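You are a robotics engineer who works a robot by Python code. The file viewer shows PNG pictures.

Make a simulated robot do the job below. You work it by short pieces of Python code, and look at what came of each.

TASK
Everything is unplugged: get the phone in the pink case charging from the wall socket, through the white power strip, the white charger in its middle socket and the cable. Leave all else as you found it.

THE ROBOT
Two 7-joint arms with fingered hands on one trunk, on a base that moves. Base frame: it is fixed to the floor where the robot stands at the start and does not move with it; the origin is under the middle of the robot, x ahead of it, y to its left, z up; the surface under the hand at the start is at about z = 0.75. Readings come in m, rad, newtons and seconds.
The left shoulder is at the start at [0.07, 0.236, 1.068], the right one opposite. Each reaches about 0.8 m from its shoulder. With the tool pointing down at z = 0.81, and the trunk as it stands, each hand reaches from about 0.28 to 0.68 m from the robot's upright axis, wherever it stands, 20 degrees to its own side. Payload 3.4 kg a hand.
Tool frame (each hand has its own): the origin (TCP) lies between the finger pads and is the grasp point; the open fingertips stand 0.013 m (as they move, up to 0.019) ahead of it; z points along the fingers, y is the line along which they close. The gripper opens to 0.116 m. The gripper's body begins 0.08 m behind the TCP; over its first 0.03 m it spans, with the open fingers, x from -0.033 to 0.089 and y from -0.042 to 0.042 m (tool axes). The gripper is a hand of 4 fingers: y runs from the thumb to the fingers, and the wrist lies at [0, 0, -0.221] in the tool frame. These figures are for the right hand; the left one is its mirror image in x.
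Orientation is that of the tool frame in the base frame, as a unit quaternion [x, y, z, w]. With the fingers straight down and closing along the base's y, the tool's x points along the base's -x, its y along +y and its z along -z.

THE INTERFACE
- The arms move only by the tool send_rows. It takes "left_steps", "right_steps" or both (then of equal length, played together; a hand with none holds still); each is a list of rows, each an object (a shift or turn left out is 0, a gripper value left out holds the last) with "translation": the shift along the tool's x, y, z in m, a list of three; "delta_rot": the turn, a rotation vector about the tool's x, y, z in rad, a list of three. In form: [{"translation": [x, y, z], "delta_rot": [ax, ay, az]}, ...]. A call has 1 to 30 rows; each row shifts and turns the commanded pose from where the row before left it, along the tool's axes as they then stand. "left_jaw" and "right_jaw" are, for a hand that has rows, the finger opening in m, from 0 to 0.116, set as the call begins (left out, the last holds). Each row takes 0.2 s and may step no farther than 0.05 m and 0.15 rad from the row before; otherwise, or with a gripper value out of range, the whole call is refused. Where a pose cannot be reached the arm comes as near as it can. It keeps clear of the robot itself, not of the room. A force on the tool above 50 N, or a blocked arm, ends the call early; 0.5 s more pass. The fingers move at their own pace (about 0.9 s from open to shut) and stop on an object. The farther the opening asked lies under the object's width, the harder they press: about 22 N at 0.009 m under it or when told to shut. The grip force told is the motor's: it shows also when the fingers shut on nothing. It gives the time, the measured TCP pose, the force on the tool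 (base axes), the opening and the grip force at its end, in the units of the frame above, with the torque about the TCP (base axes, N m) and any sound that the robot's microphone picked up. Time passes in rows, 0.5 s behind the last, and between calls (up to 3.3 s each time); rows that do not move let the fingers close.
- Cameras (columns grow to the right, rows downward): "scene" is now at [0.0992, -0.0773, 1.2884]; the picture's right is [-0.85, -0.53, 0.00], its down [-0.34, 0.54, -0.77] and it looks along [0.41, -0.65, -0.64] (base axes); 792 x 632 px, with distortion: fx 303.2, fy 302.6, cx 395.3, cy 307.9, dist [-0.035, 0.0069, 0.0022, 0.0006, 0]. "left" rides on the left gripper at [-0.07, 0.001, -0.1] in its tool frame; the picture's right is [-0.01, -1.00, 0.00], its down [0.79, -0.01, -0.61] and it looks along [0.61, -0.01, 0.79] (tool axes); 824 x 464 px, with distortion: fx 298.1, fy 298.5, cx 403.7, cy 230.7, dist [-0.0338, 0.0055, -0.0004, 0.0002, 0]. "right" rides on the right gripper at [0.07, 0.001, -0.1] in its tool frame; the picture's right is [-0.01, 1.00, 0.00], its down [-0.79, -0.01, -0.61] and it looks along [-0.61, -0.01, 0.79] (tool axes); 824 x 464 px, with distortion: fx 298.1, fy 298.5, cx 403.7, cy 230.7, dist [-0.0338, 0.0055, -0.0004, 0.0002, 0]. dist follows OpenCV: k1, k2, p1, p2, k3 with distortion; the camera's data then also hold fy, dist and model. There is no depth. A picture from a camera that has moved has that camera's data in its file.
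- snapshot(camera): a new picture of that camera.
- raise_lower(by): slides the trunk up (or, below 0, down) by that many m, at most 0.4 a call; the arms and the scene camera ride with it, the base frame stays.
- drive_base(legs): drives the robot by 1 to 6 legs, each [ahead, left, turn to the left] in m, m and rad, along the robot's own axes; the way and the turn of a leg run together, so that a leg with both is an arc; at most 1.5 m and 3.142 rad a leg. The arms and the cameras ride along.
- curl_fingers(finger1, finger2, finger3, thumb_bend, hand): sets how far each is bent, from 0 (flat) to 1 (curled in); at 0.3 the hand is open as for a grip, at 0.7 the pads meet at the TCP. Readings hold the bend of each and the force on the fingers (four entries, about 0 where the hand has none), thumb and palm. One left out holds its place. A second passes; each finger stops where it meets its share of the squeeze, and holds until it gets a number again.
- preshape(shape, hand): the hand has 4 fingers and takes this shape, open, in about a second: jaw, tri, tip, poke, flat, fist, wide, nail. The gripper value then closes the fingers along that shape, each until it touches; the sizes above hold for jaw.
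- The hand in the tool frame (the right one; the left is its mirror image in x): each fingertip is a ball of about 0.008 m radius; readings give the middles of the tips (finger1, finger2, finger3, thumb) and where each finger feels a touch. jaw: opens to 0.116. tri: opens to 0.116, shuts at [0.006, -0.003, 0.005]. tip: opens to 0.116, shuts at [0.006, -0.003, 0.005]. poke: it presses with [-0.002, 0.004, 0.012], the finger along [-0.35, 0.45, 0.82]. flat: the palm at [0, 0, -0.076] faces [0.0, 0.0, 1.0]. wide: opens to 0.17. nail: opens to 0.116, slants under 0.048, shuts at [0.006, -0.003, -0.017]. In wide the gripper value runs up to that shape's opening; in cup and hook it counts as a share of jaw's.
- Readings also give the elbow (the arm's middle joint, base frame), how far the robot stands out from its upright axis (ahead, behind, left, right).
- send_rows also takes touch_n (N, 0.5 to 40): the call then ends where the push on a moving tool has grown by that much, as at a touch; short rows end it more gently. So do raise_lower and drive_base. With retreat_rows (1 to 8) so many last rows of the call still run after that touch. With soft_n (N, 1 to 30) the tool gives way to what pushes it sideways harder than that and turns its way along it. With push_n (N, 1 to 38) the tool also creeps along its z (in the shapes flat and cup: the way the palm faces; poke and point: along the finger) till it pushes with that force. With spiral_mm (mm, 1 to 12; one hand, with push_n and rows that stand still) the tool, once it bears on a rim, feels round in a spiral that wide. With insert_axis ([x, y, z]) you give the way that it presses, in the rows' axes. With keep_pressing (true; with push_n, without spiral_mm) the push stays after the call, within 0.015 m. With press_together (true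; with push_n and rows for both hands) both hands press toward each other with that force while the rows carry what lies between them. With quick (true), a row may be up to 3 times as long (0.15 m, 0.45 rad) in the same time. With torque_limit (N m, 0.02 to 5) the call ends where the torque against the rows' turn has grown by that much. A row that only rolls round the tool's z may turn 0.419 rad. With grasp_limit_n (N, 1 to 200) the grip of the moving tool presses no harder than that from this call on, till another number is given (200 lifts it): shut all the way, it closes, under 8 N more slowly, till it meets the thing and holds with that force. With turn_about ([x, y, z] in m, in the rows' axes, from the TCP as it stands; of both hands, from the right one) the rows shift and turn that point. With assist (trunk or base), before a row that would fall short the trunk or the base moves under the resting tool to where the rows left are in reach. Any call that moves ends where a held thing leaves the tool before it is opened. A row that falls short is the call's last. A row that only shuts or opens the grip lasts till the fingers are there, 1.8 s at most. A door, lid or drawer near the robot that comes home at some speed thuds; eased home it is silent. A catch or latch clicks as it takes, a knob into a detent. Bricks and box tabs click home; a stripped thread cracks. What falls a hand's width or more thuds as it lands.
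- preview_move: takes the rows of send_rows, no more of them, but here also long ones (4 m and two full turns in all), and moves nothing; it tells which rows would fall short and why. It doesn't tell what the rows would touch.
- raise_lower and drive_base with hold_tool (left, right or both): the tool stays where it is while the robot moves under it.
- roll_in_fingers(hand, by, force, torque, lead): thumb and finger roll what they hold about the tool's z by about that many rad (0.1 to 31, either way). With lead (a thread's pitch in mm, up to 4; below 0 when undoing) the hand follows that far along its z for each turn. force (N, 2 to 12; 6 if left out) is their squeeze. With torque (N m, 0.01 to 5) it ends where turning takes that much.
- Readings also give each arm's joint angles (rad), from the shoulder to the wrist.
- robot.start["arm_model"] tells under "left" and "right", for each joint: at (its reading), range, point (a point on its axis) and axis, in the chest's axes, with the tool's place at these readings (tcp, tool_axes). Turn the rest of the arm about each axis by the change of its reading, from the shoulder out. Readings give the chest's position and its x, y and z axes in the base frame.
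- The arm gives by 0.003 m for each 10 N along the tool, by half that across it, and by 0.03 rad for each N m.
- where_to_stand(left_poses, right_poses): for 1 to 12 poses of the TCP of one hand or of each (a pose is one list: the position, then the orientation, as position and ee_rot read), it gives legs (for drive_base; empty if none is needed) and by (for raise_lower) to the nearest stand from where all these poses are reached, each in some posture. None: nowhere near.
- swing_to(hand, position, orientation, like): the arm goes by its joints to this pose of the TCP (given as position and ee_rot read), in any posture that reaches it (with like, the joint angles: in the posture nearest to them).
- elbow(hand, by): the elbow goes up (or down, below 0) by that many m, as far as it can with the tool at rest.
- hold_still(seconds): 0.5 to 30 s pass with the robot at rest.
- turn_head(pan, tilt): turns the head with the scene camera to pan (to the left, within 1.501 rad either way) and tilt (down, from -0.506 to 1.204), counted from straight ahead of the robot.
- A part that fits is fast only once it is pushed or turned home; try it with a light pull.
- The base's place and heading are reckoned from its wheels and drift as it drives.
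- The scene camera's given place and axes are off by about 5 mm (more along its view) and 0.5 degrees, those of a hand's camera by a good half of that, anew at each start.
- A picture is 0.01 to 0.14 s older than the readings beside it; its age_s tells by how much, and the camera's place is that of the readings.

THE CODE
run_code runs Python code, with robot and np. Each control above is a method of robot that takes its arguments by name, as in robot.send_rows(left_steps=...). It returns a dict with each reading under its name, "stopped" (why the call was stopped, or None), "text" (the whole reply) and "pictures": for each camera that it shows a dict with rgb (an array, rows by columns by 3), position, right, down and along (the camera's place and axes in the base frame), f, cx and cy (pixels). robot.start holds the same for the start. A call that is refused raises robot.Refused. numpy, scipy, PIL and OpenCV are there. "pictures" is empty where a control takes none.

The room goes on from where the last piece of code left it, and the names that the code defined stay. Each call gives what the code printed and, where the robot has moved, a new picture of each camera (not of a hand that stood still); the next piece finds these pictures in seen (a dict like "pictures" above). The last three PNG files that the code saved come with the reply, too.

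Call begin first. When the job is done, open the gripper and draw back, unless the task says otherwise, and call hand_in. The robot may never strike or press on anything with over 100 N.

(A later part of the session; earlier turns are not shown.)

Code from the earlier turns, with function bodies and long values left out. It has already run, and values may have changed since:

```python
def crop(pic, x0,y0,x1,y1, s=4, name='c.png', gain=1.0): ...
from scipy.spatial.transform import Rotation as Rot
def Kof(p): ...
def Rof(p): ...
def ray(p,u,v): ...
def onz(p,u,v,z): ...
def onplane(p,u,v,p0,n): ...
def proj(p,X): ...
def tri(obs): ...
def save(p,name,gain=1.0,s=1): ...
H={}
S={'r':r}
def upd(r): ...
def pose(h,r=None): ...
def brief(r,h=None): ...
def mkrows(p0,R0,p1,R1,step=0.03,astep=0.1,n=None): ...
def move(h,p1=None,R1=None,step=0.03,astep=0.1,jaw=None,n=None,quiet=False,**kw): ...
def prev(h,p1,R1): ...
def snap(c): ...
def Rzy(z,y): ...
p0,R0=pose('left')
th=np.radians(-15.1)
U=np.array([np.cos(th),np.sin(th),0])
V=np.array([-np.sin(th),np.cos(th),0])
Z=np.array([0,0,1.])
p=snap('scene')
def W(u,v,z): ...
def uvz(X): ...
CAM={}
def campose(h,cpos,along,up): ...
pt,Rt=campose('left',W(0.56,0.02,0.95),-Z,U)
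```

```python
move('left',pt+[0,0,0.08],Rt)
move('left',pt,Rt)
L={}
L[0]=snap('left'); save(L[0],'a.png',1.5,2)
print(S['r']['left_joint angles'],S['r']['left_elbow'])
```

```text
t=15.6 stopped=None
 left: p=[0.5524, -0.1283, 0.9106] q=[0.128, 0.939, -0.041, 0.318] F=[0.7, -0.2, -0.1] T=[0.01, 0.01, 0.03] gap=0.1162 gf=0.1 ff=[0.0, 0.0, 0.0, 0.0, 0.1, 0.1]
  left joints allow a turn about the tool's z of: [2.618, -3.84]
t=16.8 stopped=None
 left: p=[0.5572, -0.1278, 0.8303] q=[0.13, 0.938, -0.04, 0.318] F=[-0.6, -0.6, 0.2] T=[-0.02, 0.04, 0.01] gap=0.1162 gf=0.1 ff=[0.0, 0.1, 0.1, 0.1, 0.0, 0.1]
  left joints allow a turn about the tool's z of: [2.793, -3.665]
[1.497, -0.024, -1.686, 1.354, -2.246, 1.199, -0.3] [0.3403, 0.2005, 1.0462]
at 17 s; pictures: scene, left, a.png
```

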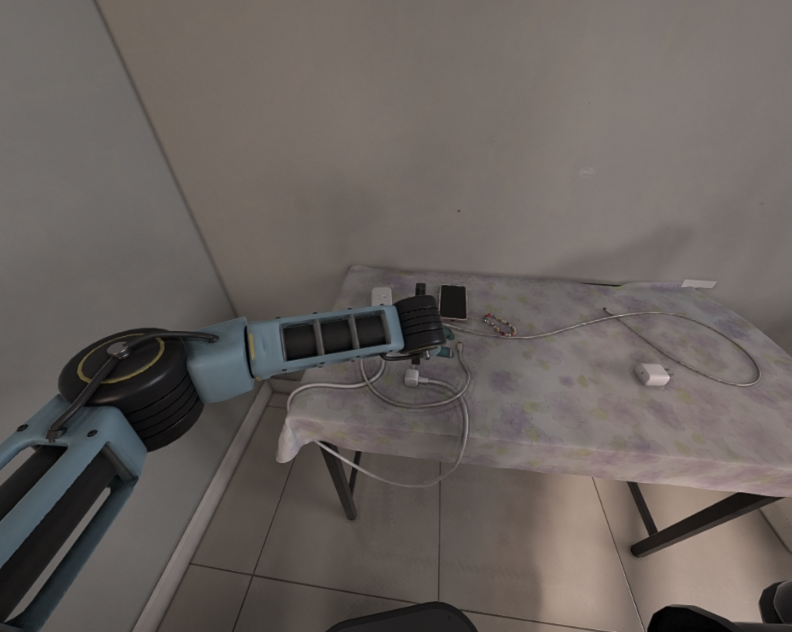

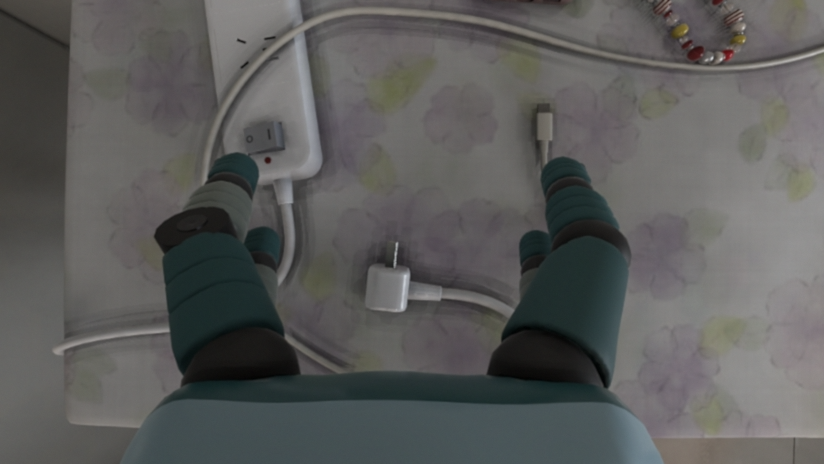

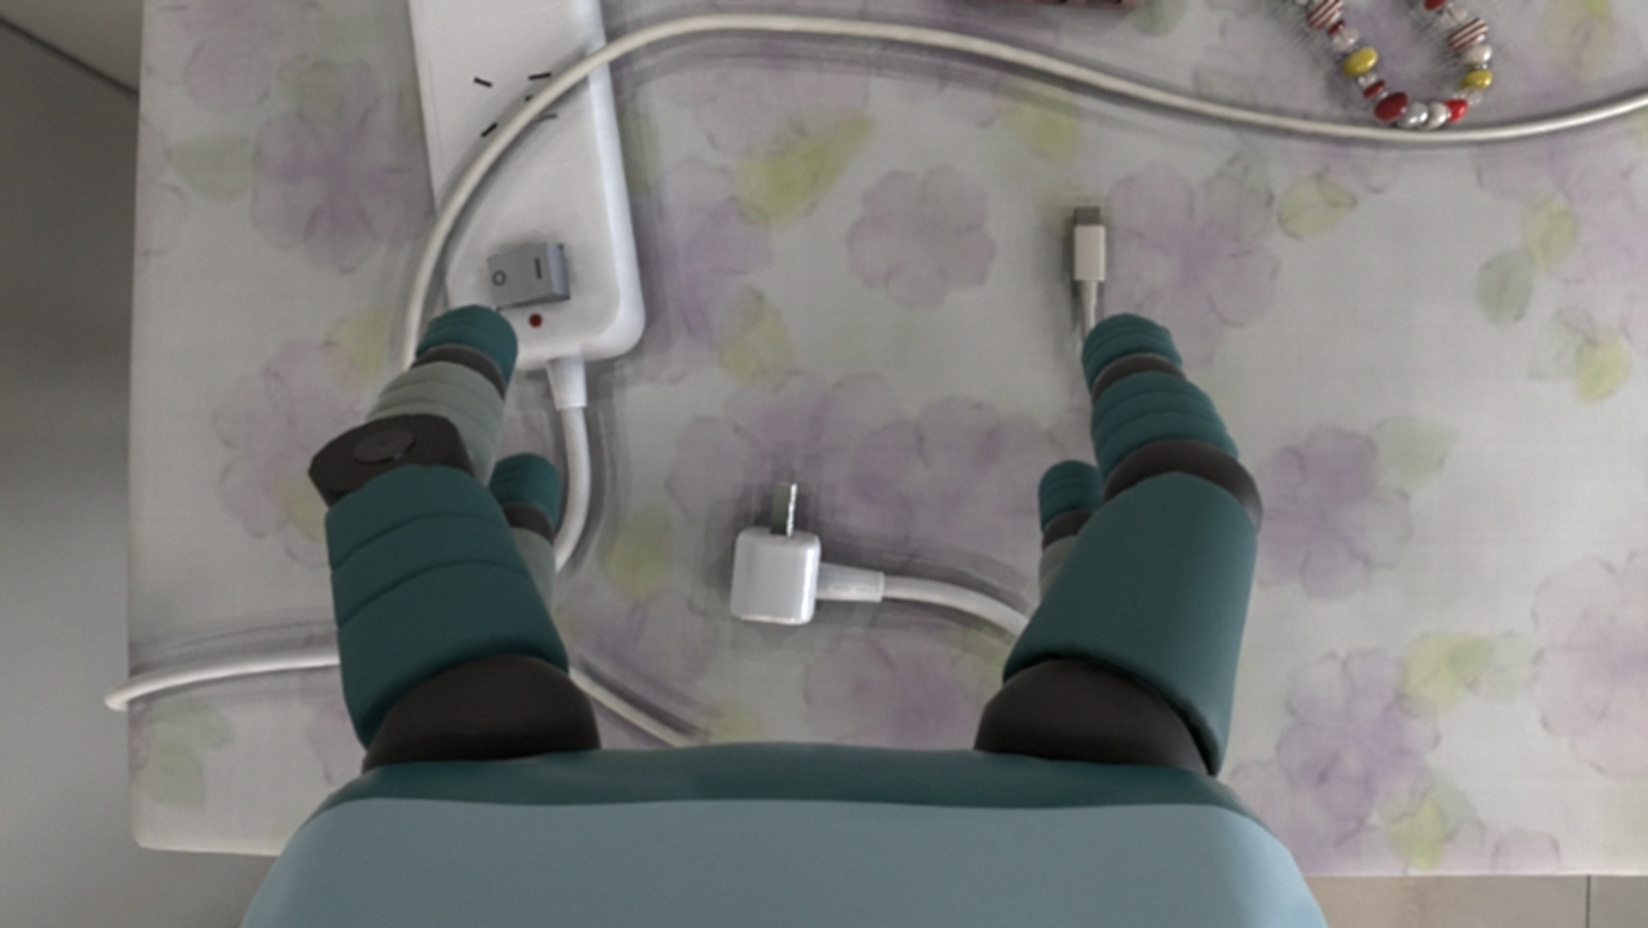

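```python
r=upd(robot.hold_still(seconds=0.5)); brief(r,'left')
L[0]=snap('left')
crop(L[0],340,220,460,330,8,'a.png',1.6)
# look back at the pins
tgt=W(0.545,0.032,0.765)
al=-U*0.6-Z*0.8
pt,Rt=campose('left',tgt-al*0.175,al,U)
print(pt,Rt.as_matrix().T)
prev('left',pt,Rt)
```

```text
t=17.3 stopped=None
 left: p=[0.5571, -0.1278, 0.8303] q=[0.13, 0.938, -0.04, 0.318] F=[-0.2, -0.5, -0.5] T=[0.0, -0.03, 0.01] gap=0.1162 gf=0.1 ff=[0.0, 0.1, 0.1, 0.1, 0.1, 0.0]
  left_mean force: [0.04, 0.27, -0.09]
  right_mean force: [-0.14, 0.33, -0.13]
[ 0.5713 -0.1205  0.8043] [[-0.9632  0.2687 -0.0064]
 [ 0.2687  0.9632 -0.0003]
 [ 0.0061 -0.002  -1.    ]]
left hand would fall short: row 9, 10 (row 9: joint 2 at its end (1 is at the shoulder); short by 0.003 m and 0.052 rad; no clear posture reaches the last pose from here; it does with the base 0.1 m ahead and 0.0 to the left; it does with the tool turned by [-0.14, -0.506, 0.0] rad about the base axes; with assist the robot looks for a place from which the rows are in reach)
left fingertips at the last pose, as now bent (base frame): [[0.604, -0.063, 0.799], [0.568, -0.053, 0.799], [0.532, -0.18, 0.799], [0.569, -0.19, 0.799]]
at 17 s; pictures: scene, a.png
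```

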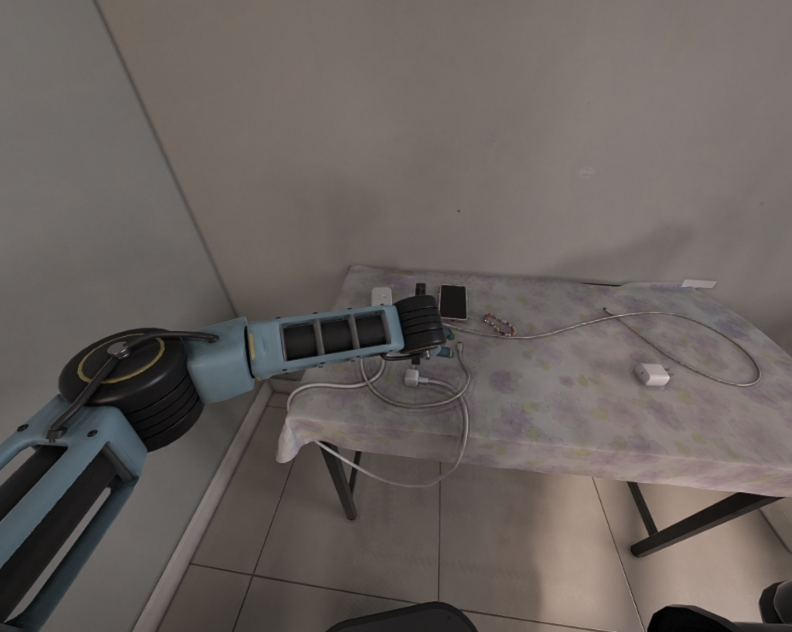

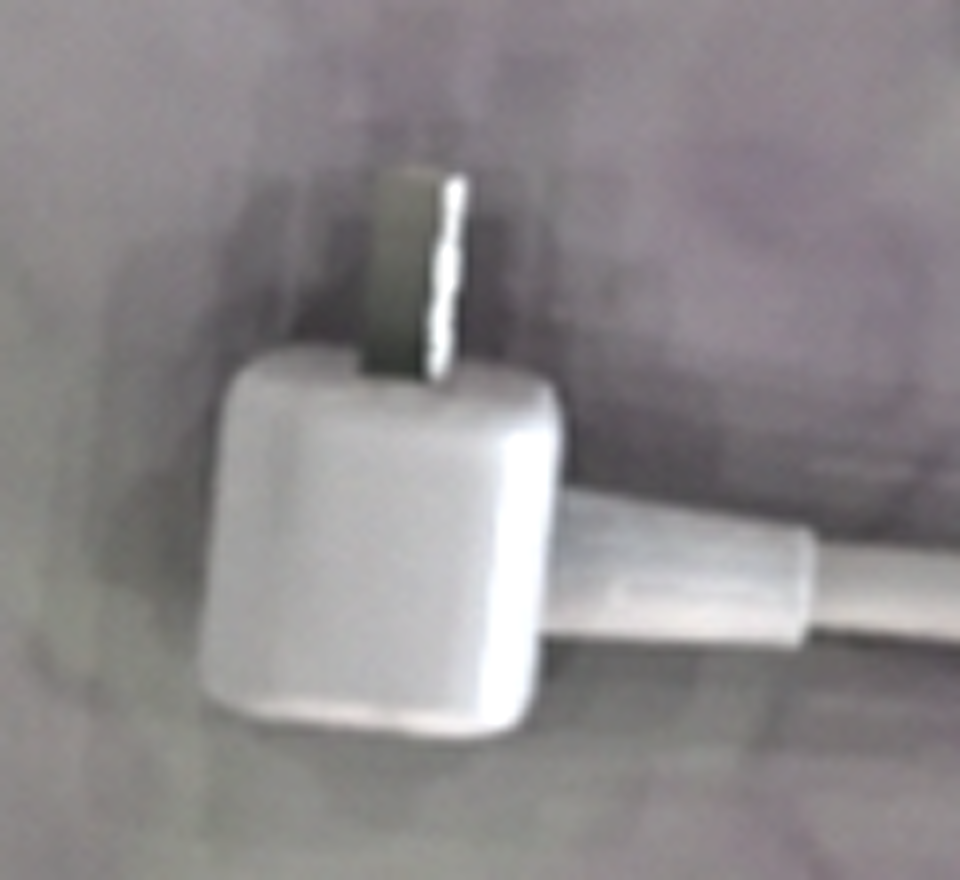

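```python
move('left',W(0.45,0.2,0.95),None)
r=upd(robot.turn_head(pan=0.0,tilt=1.2))
p=snap('scene'); save(p,'a.png',1.6,1.5)
print(p['position'])
```

```text
t=19.7 stopped=None
 left: p=[0.4821, 0.0747, 0.95] q=[0.131, 0.938, -0.041, 0.318] F=[-0.3, 0.2, 0.3] T=[0.0, 0.02, 0.01] gap=0.1162 gf=0.0 ff=[0.0, 0.0, 0.0, 0.0, 0.0, 0.0]
  left joints allow a turn about the tool's z of: [2.793, -3.84]
[ 0.1092 -0.0016  1.2465]
at 21 s; pictures: scene, left, a.png
```

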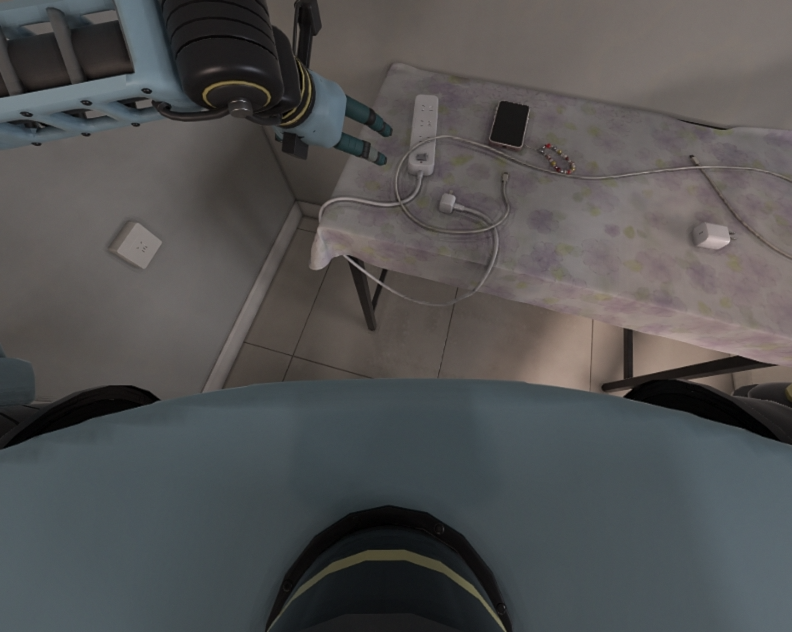

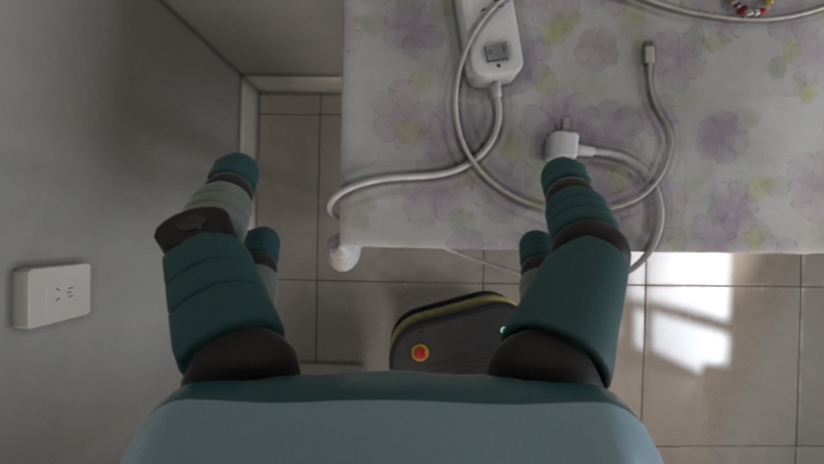

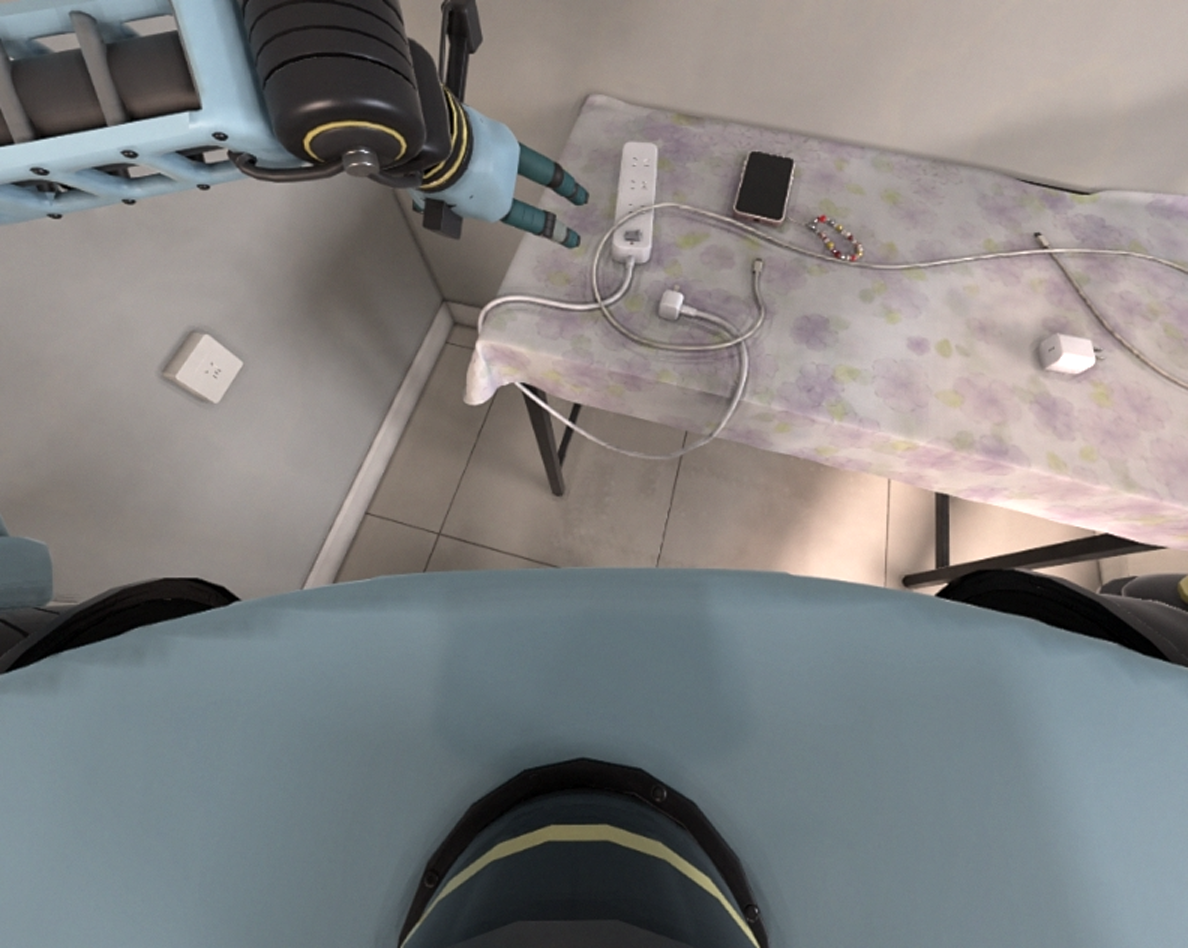

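```python
r=upd(robot.drive_base(legs=[[0,0,-0.262],[0.13,0,0]])); brief(r)
print(r['robot x, y, heading'],r['chest position'])
r=upd(robot.turn_head(pan=0.0,tilt=0.8))
```

```text
t=23.7 stopped=None
 left: p=[0.6089, -0.087, 0.9477] q=[0.254, 0.913, -0.082, 0.308] F=[-0.9, -0.1, -0.3] T=[0.0, 0.03, -0.01] gap=0.1162 gf=0.0 ff=[0.1, 0.0, 0.0, 0.0, 0.1, 0.0]
 right: p=[0.1577, -0.738, 0.936] q=[0.131, 0.991, 0.001, -0.002] F=[0.0, 0.5, 0.2] T=[-0.01, -0.01, 0.01] gap=0.1161 gf=0.1 ff=[0.0, 0.0, 0.1, 0.0, 0.0, 0.1]
[0.1218, -0.037, -0.264] [0.1248, -0.0347, 1.0641]
at 25 s; pictures: scene, right, left
```

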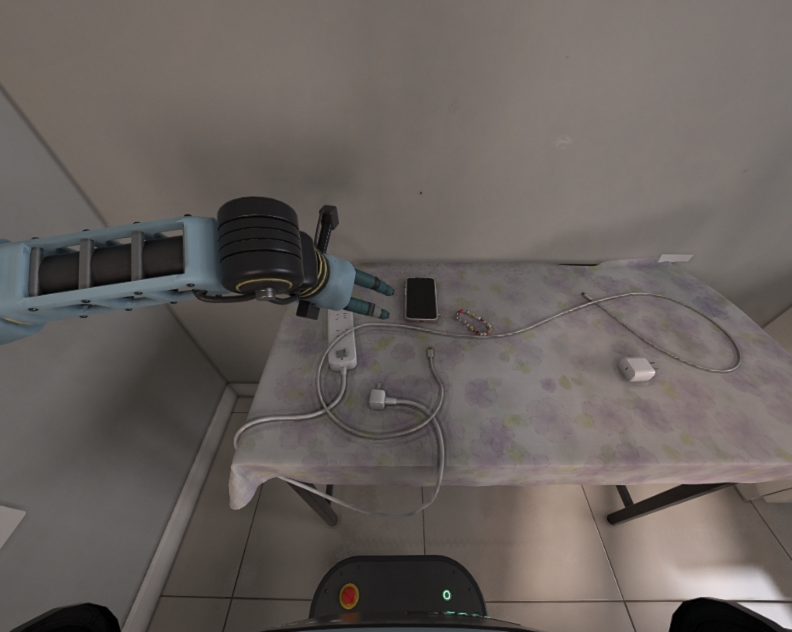

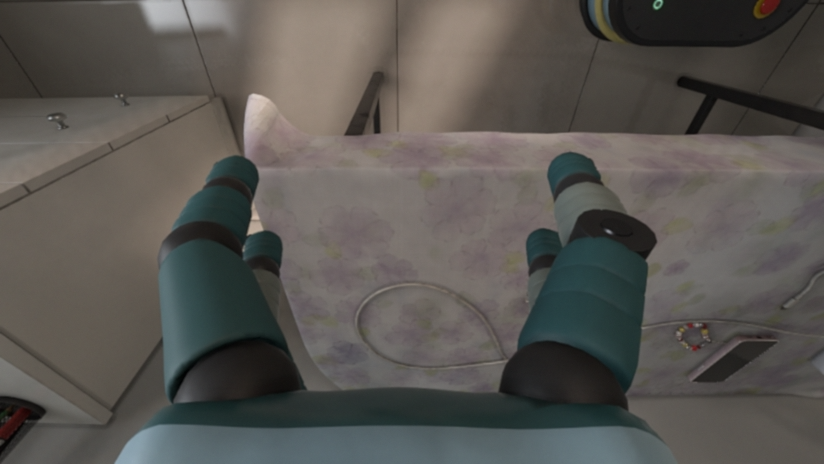

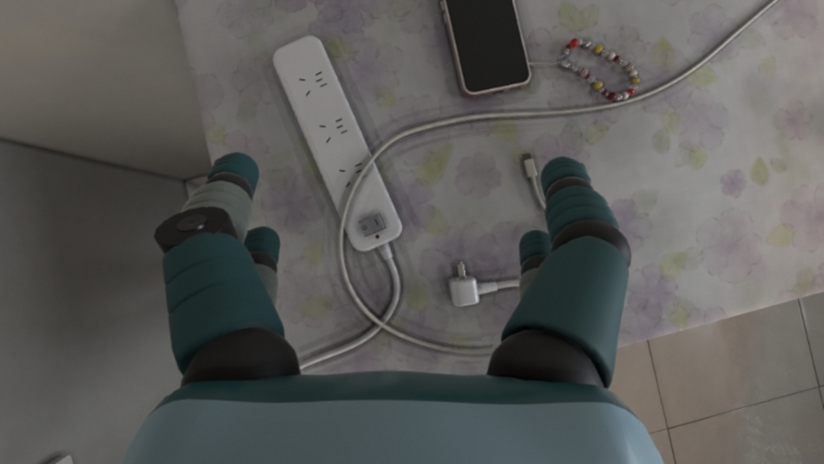

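```python
def goto(h,p1,R1=None,fix=1,**kw):
    if R1 is None: R1=pose(h)[1]
    r=move(h,p1,R1,quiet=True,**kw)
    for i in range(fix):
        if r['stopped']: break
        p,R=pose(h)
        if np.linalg.norm(p-p1)<0.0012 and (R.inv()*R1).magnitude()<0.006: break
        if np.linalg.norm(p-p1)>0.02: break
        r=move(h,p1,R1,quiet=True)
    p,R=pose(h)
    print(h,'at',uvz(p),'err mm',np.round(1000*uvz(p-p1),1),'ang',np.round((R1.inv()*R).as_rotvec(),3),'F',r[h+'_force'],'stop',r['stopped'])
    return r
def shot(h):
    r=upd(robot.snapshot(camera=h)) if False else robot.snapshot(camera=h)
    p=dict(r['pictures'][h]); p['tool']=pose(h); return p
def look(h,tgt,al,dist,up,**kw):
    al=np.array(al,float);al/=np.linalg.norm(al)
    pt,Rt=campose(h,np.array(tgt)-al*dist,al,up)
    goto(h,pt,Rt,fix=0,**kw)
    return shot(h)
def cropat(p,X,half=60,s=8,name='a.png',gain=1.6):
    u,v=proj(p,X); u=int(round(u));v=int(round(v))
    x0=max(0,u-half);y0=max(0,v-half)
    crop(p,x0,y0,u+half,v+half,s,name,gain); print(name,'origin',x0,y0,'scale',s)
tgt=W(0.535,0.032,0.765)
L[1]=look('left',tgt,-U*0.6-Z*0.8,0.175,U); cropat(L[1],tgt,name='a.png')
L[2]=look('left',tgt,-V*0.6-Z*0.8,0.20,U); cropat(L[2],tgt,name='b.png')
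print(robot.snapshot(camera='left').keys())
```

```text
left at [0.5729 0.0307 0.8033] err mm [-0.1 -1.8 -1. ] ang [-0.005  0.001  0.001] F [-0.3, -0.7, 0.0] stop None
a.png origin 338 171 scale 8
left at [0.5428 0.081  0.8273] err mm [ 1.1  1.1 -0.8] ang [ 0.  0. -0.] F [0.2, -0.4, 0.1] stop None
b.png origin 342 172 scale 8
dict_keys(['stopped', 'text', 'taken', 'pictures'])
at 29 s; pictures: scene, left, a.png, b.png
```

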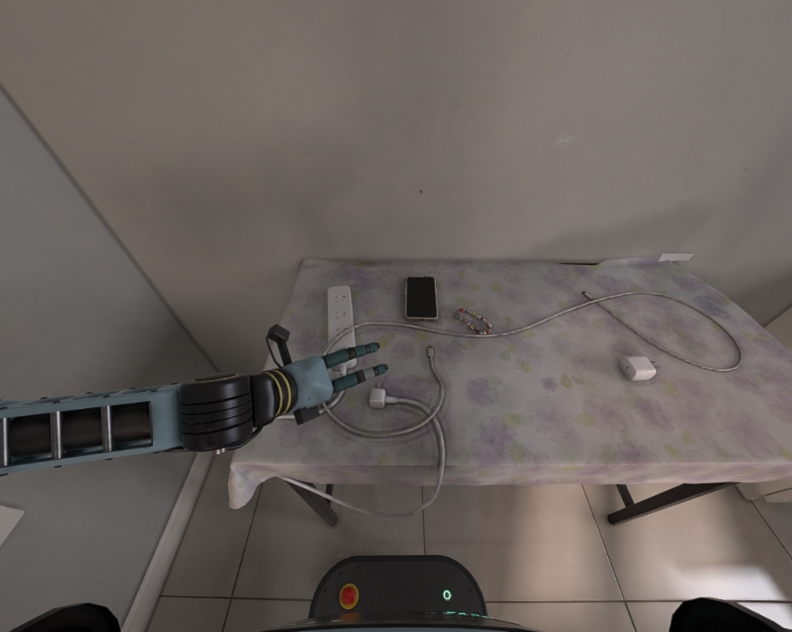

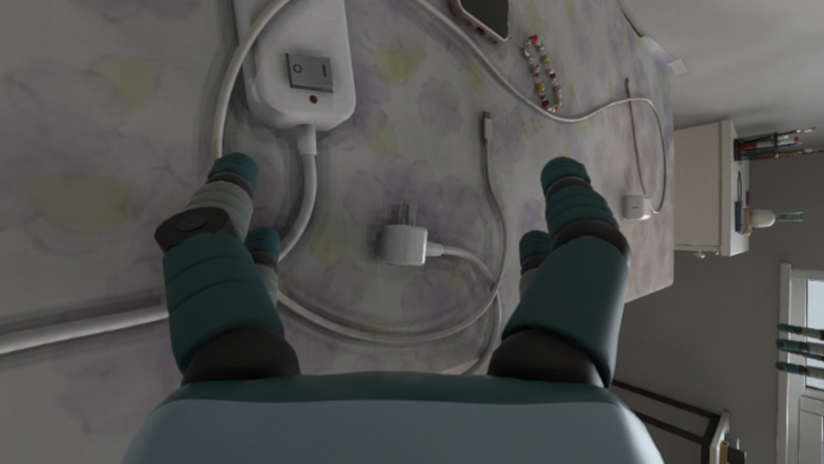

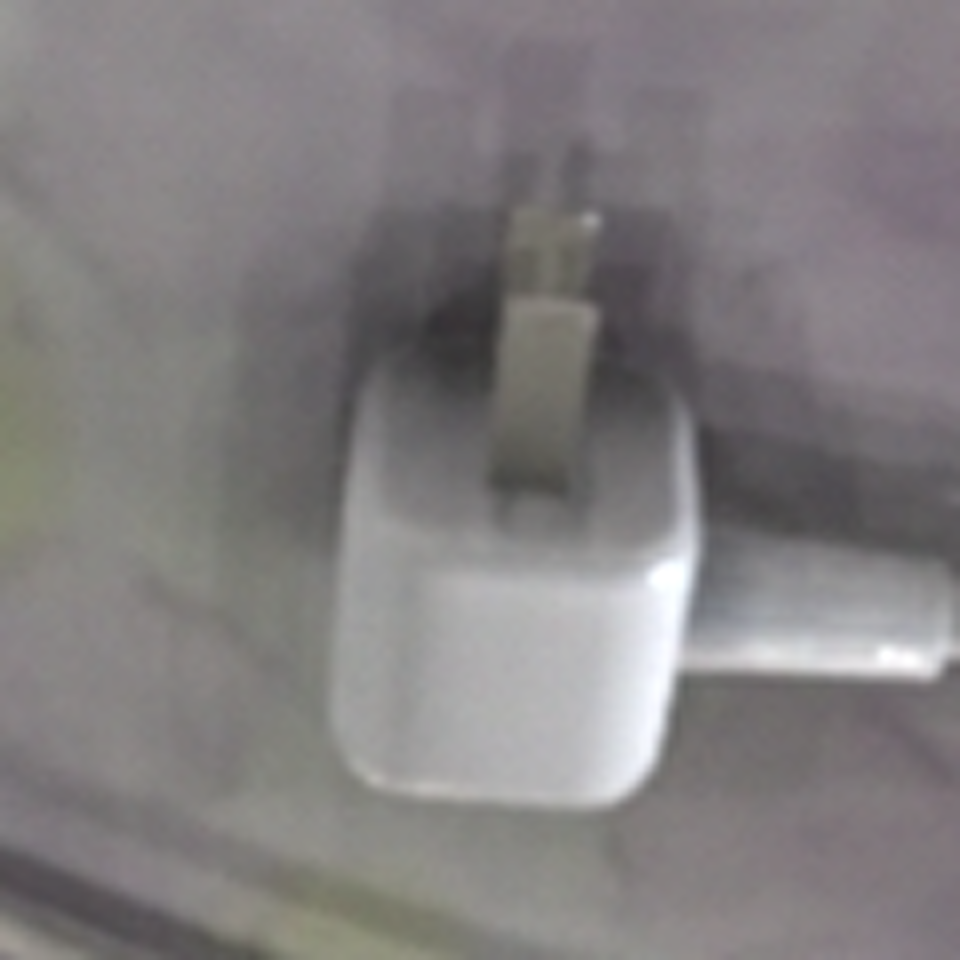

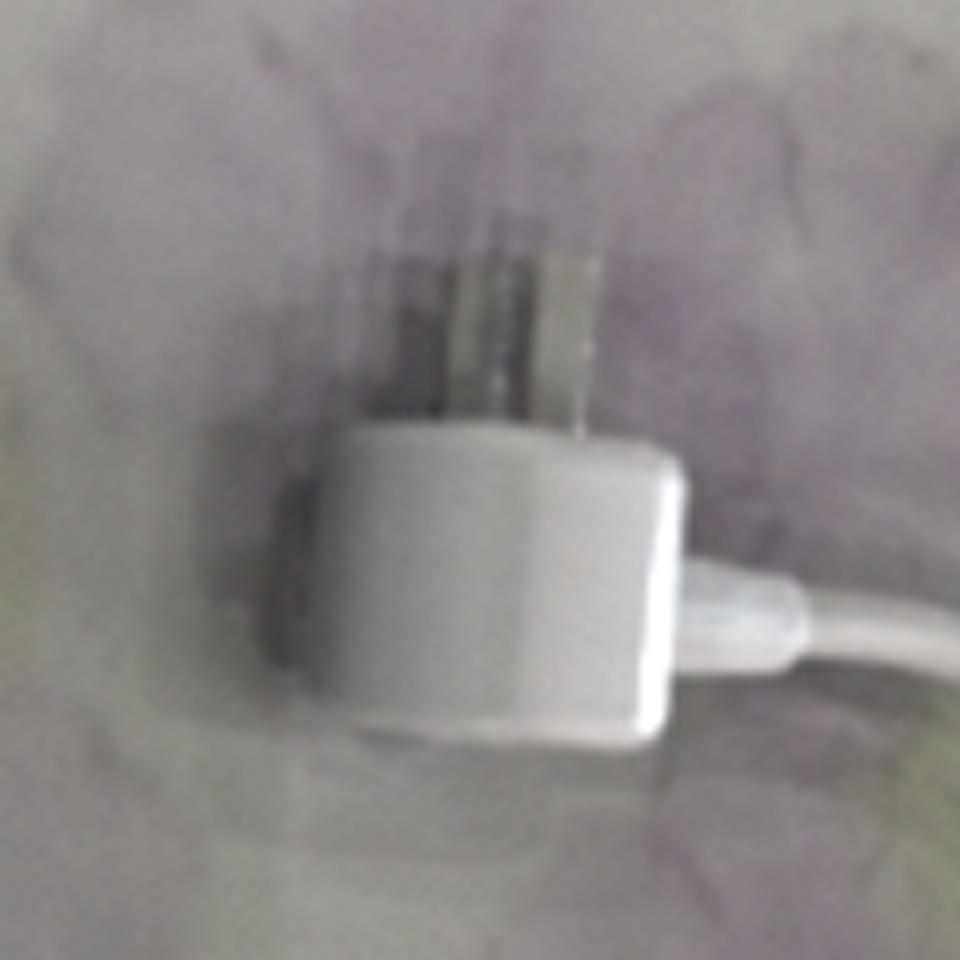

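```python
goto('left',W(0.6,0.08,0.87),fix=0)
tgt=W(0.75,0.125,0.78)
L[3]=look('left',tgt,-Z+0.15*U,0.18,U); cropat(L[3],tgt,half=110,s=5,name='a.png')
tgt=W(0.735,-0.06,0.757)
L[4]=look('left',tgt,-Z*0.85+0.5*U,0.21,U); cropat(L[4],tgt,half=110,s=5,name='b.png')
tgt=W(0.645,-0.07,0.755)
L[5]=look('left',tgt,-Z-0.2*U,0.17,U); cropat(L[5],tgt,half=50,s=10,name='c.png')
```

```text
left at [0.5984 0.0801 0.8726] err mm [-1.6  0.1  2.6] ang [ 0.001 -0.001 -0.002] F [-0.7, -0.9, -0.7] stop None
left at [0.7476 0.1254 0.8408] err mm [-0.2 -0.1  1.2] ang [ 0.    -0.001 -0.007] F [-0.5, 0.1, 0.3] stop None
a.png origin 293 124 scale 5
left at [ 0.6956 -0.0613  0.8345] err mm [ 0.  -1.8 -2.8] ang [-0.001  0.005  0.005] F [-0.5, -0.7, 0.6] stop None
b.png origin 292 118 scale 5
left at [ 0.6598 -0.0667  0.8011] err mm [-1.5  2.8 -0.9] ang [-0.    -0.003 -0.002] F [-0.5, 0.1, 0.2] stop None
c.png origin 358 180 scale 10
at 37 s; pictures: scene, left, a.png, b.png, c.png
```

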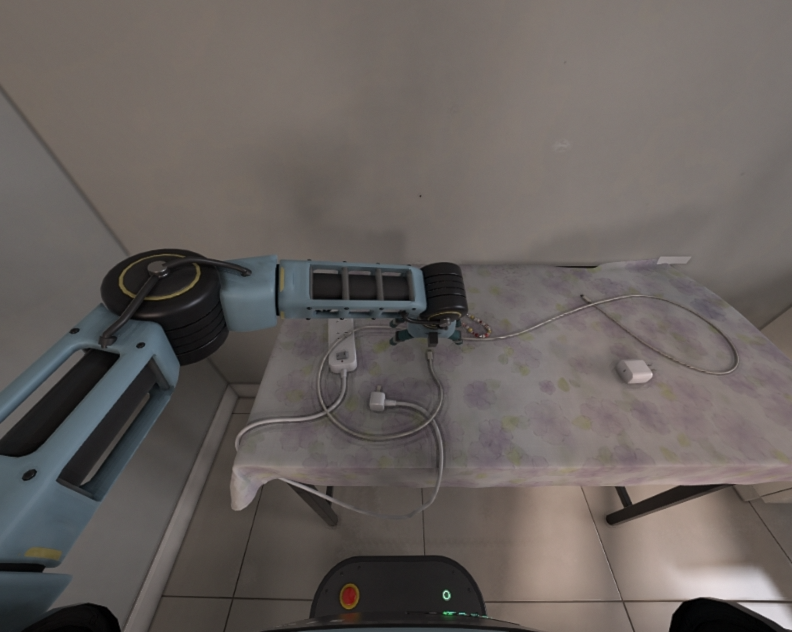

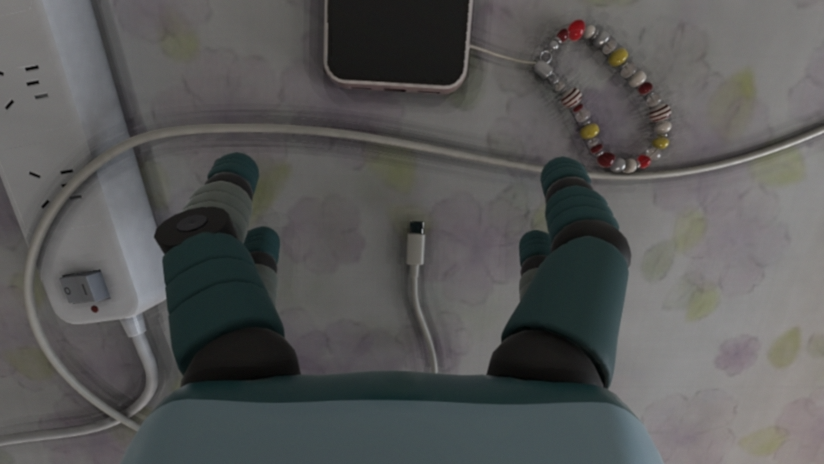

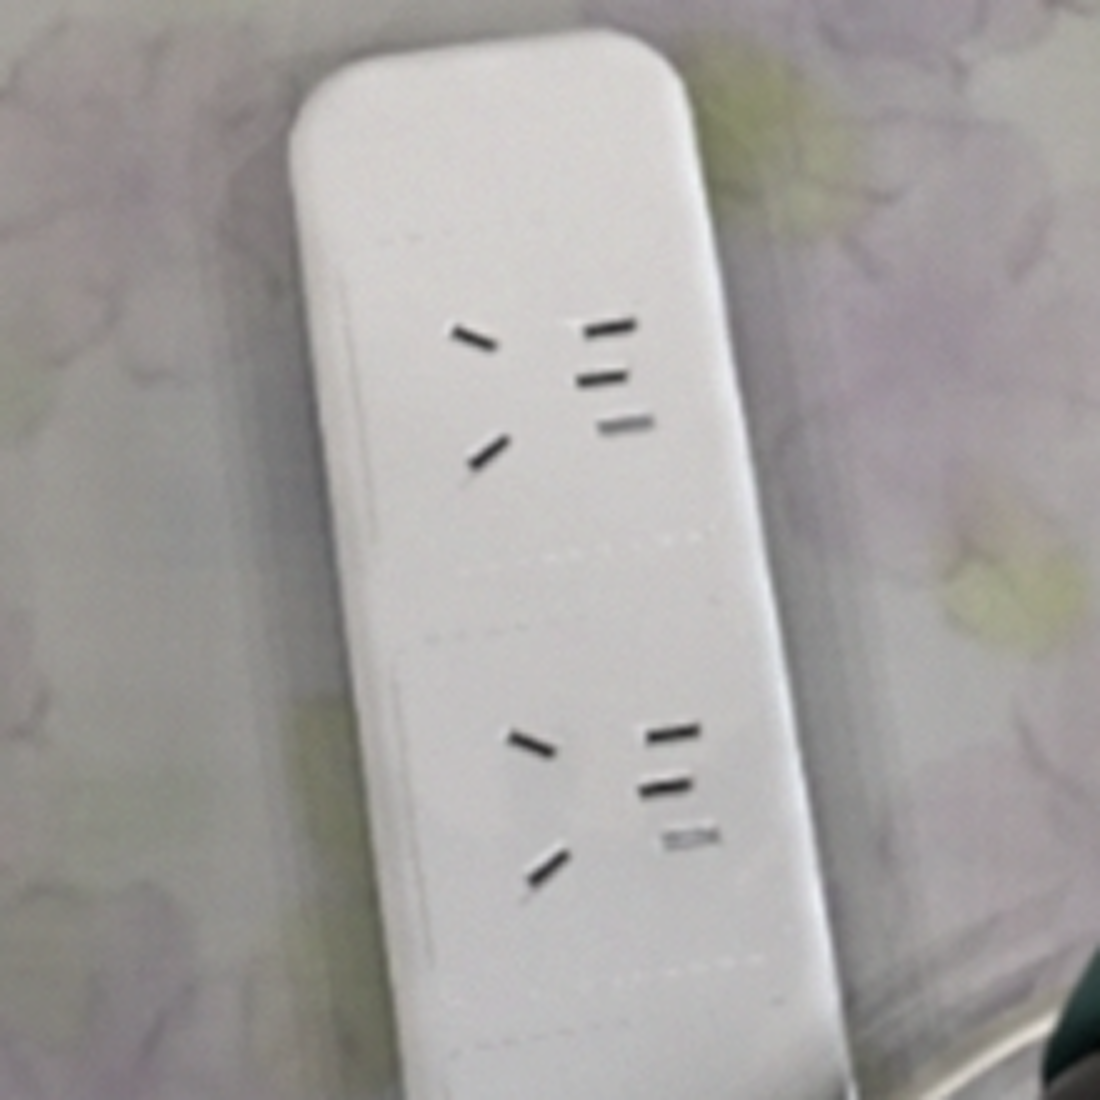

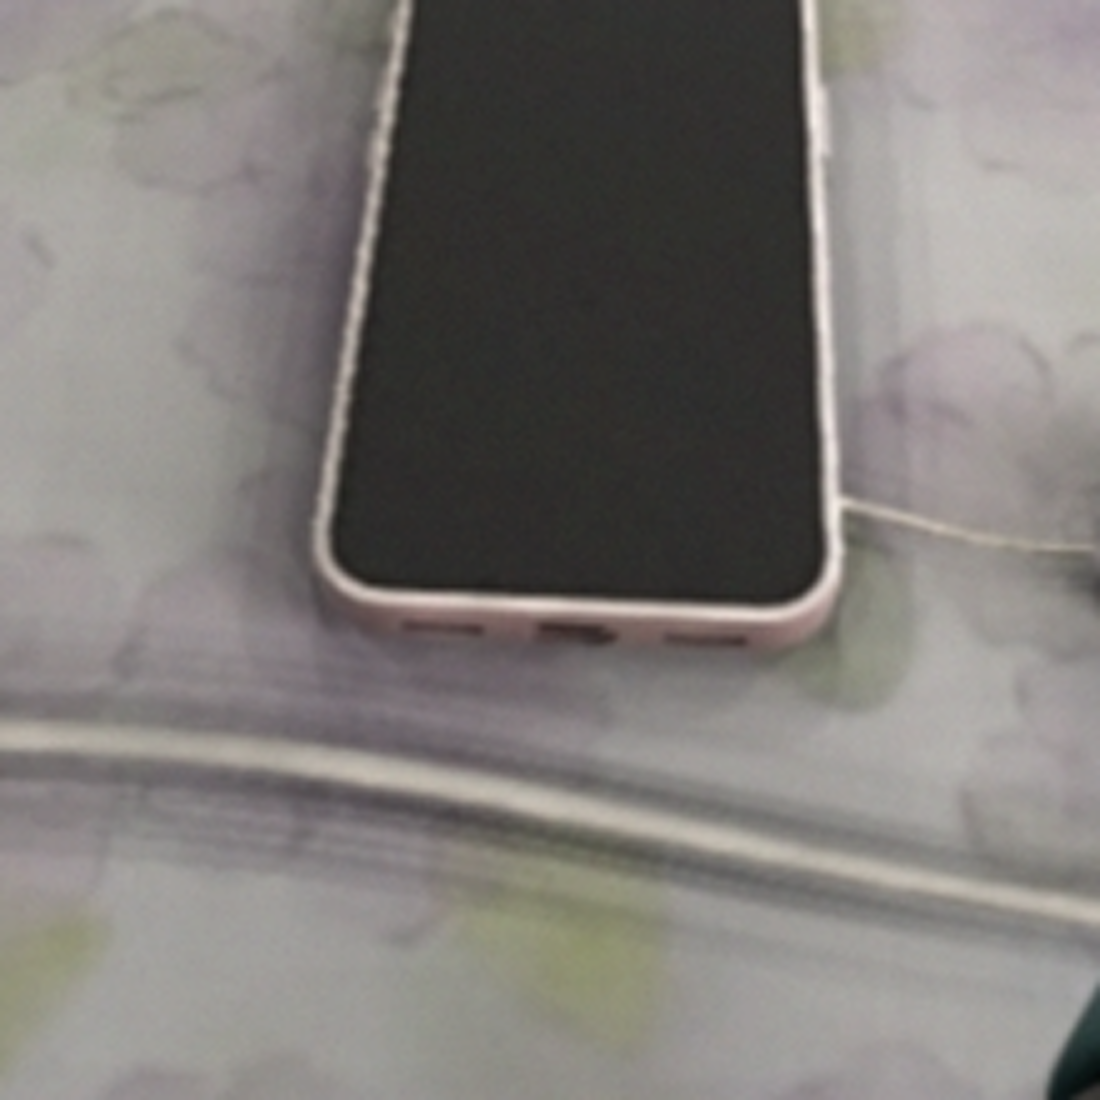

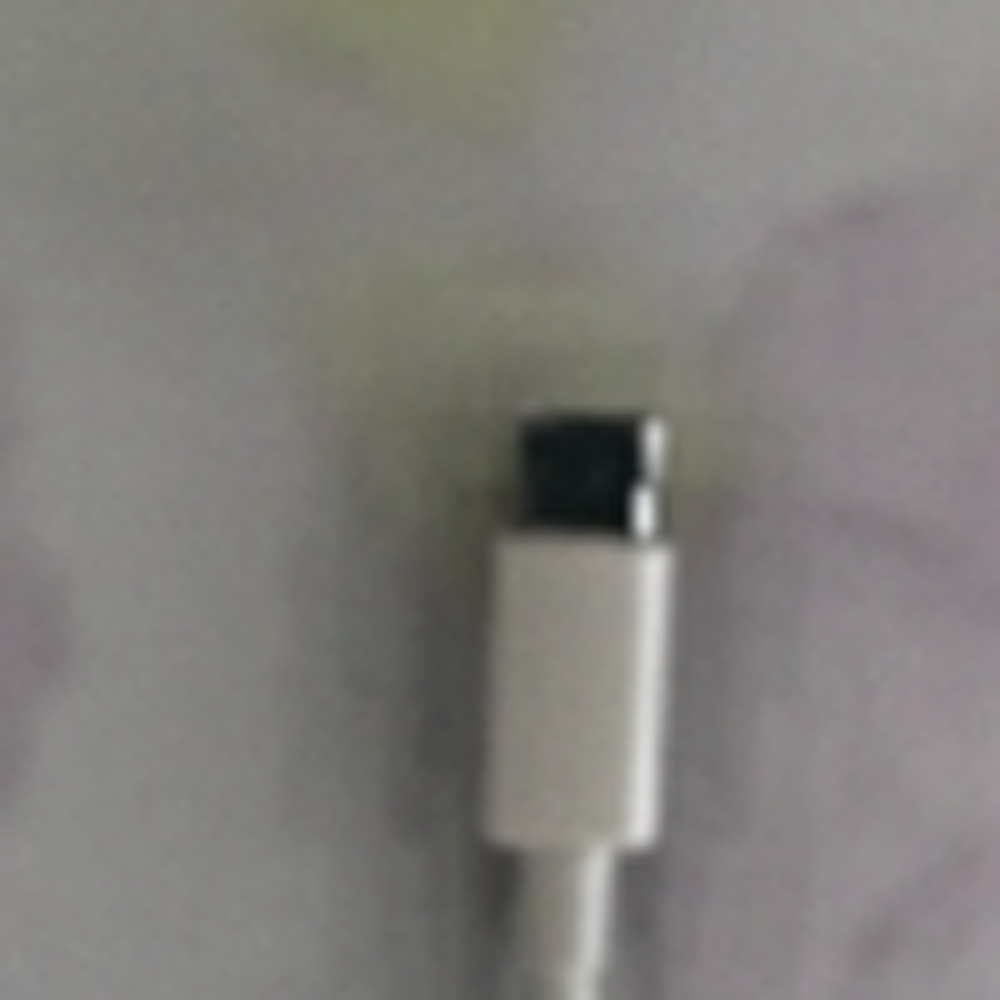

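```python
goto('left',W(0.6,0.12,0.92),fix=0)
p0,R0=pose('right'); print(uvz(p0),S['r']['right_joint angles'])
goto('right',W(0.50,-0.55,0.95),fix=0)
print(S['r'].get("right joints allow a turn about the tool's z of"),S['r']['right_joint angles'])
```

```text
left at [0.6022 0.1205 0.9196] err mm [ 2.2  0.5 -0.4] ang [ 0.002 -0.     0.001] F [-0.1, 0.3, -0.9] stop None
[ 0.3406 -0.6723  0.9357] [0.709, 2.213, -1.038, 1.475, -1.073, 1.422, 0.93]
right at [ 0.5007 -0.547   0.9506] err mm [0.7 3.  0.6] ang [ 0.002 -0.     0.   ] F [0.1, 0.3, 0.0] stop None
[1.92, -4.538] [0.255, 1.974, -0.307, 1.6, -1.182, 1.531, 1.48]
at 42 s; pictures: scene, right, left
```

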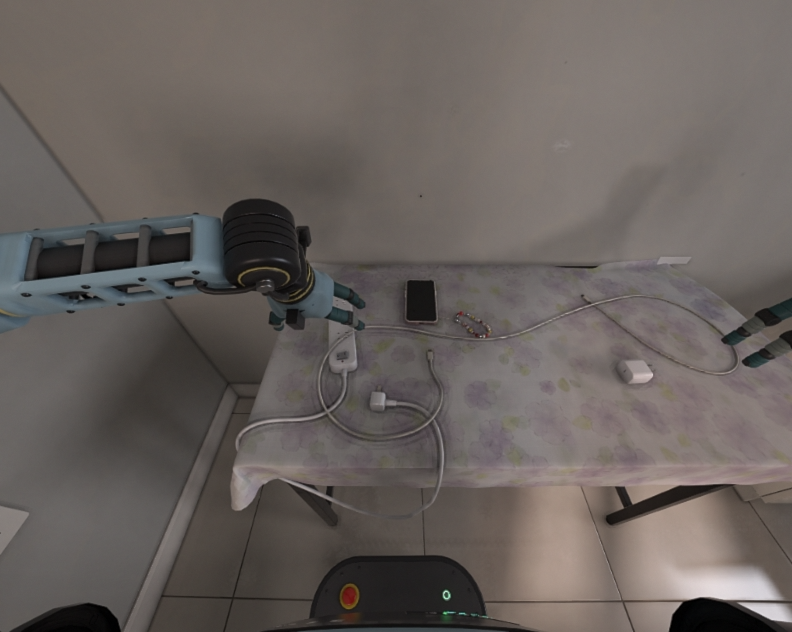

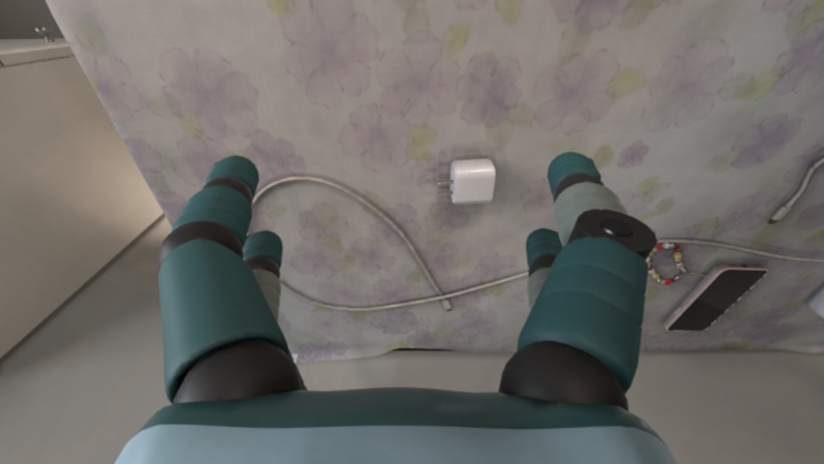

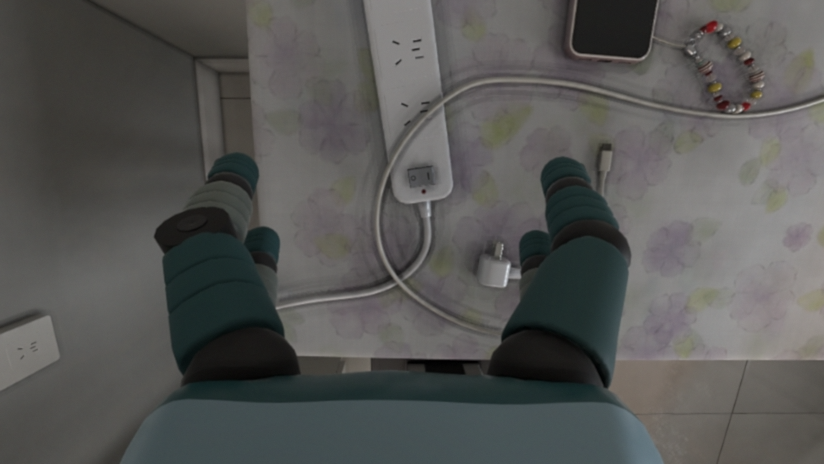

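```python
L[6]=shot('left')
RR={}; RR[0]=shot('right')
def spin(h,ang):
    n=int(np.ceil(abs(ang)/0.25))
    return upd(robot.send_rows(**{h+'_steps':[{'delta_rot':[0,0,ang/n]}]*n}))
r=spin('right',-np.pi); print(r['right_joint angles'])
tgt=W(0.61,-0.49,0.765)
RR[1]=look('right',tgt,-Z,0.18,U); cropat(RR[1],tgt,half=70,s=7,name='a.png')
RR[2]=look('right',tgt,-Z*0.8+V*0.6,0.21,U); cropat(RR[2],tgt,half=70,s=7,name='b.png')
goto('right',W(0.7,-0.49,0.9),fix=0)
tgt=W(0.81,-0.48,0.755)
RR[3]=look('right',tgt,-Z+0.2*U,0.18,U); cropat(RR[3],tgt,half=70,s=7,name='c.png')
```

```text
[0.429, 1.773, -0.283, 1.581, -1.381, 1.724, -1.616]
right at [ 0.6148 -0.4892  0.826 ] err mm [-2.5 -0.1  2.5] ang [-0.004  0.002  0.003] F [-0.6, -0.1, 0.2] stop None
a.png origin 335 163 scale 7
right at [ 0.6175 -0.5388  0.8361] err mm [ 0.2  3.6 -0.2] ang [ 0.004 -0.004 -0.004] F [-0.5, 0.0, 0.3] stop None
b.png origin 338 166 scale 7
right at [ 0.7025 -0.4925  0.9009] err mm [ 2.5 -2.5  0.9] ang [-0.    -0.002  0.001] F [-0.2, -0.2, 0.6] stop None
right at [ 0.8041 -0.4809  0.8115] err mm [-1.7 -1.8 -2.3] ang [ 0.006 -0.002  0.001] F [0.3, 0.0, -0.3] stop None
c.png origin 332 162 scale 7
at 52 s; pictures: scene, right, a.png, b.png, c.png
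```

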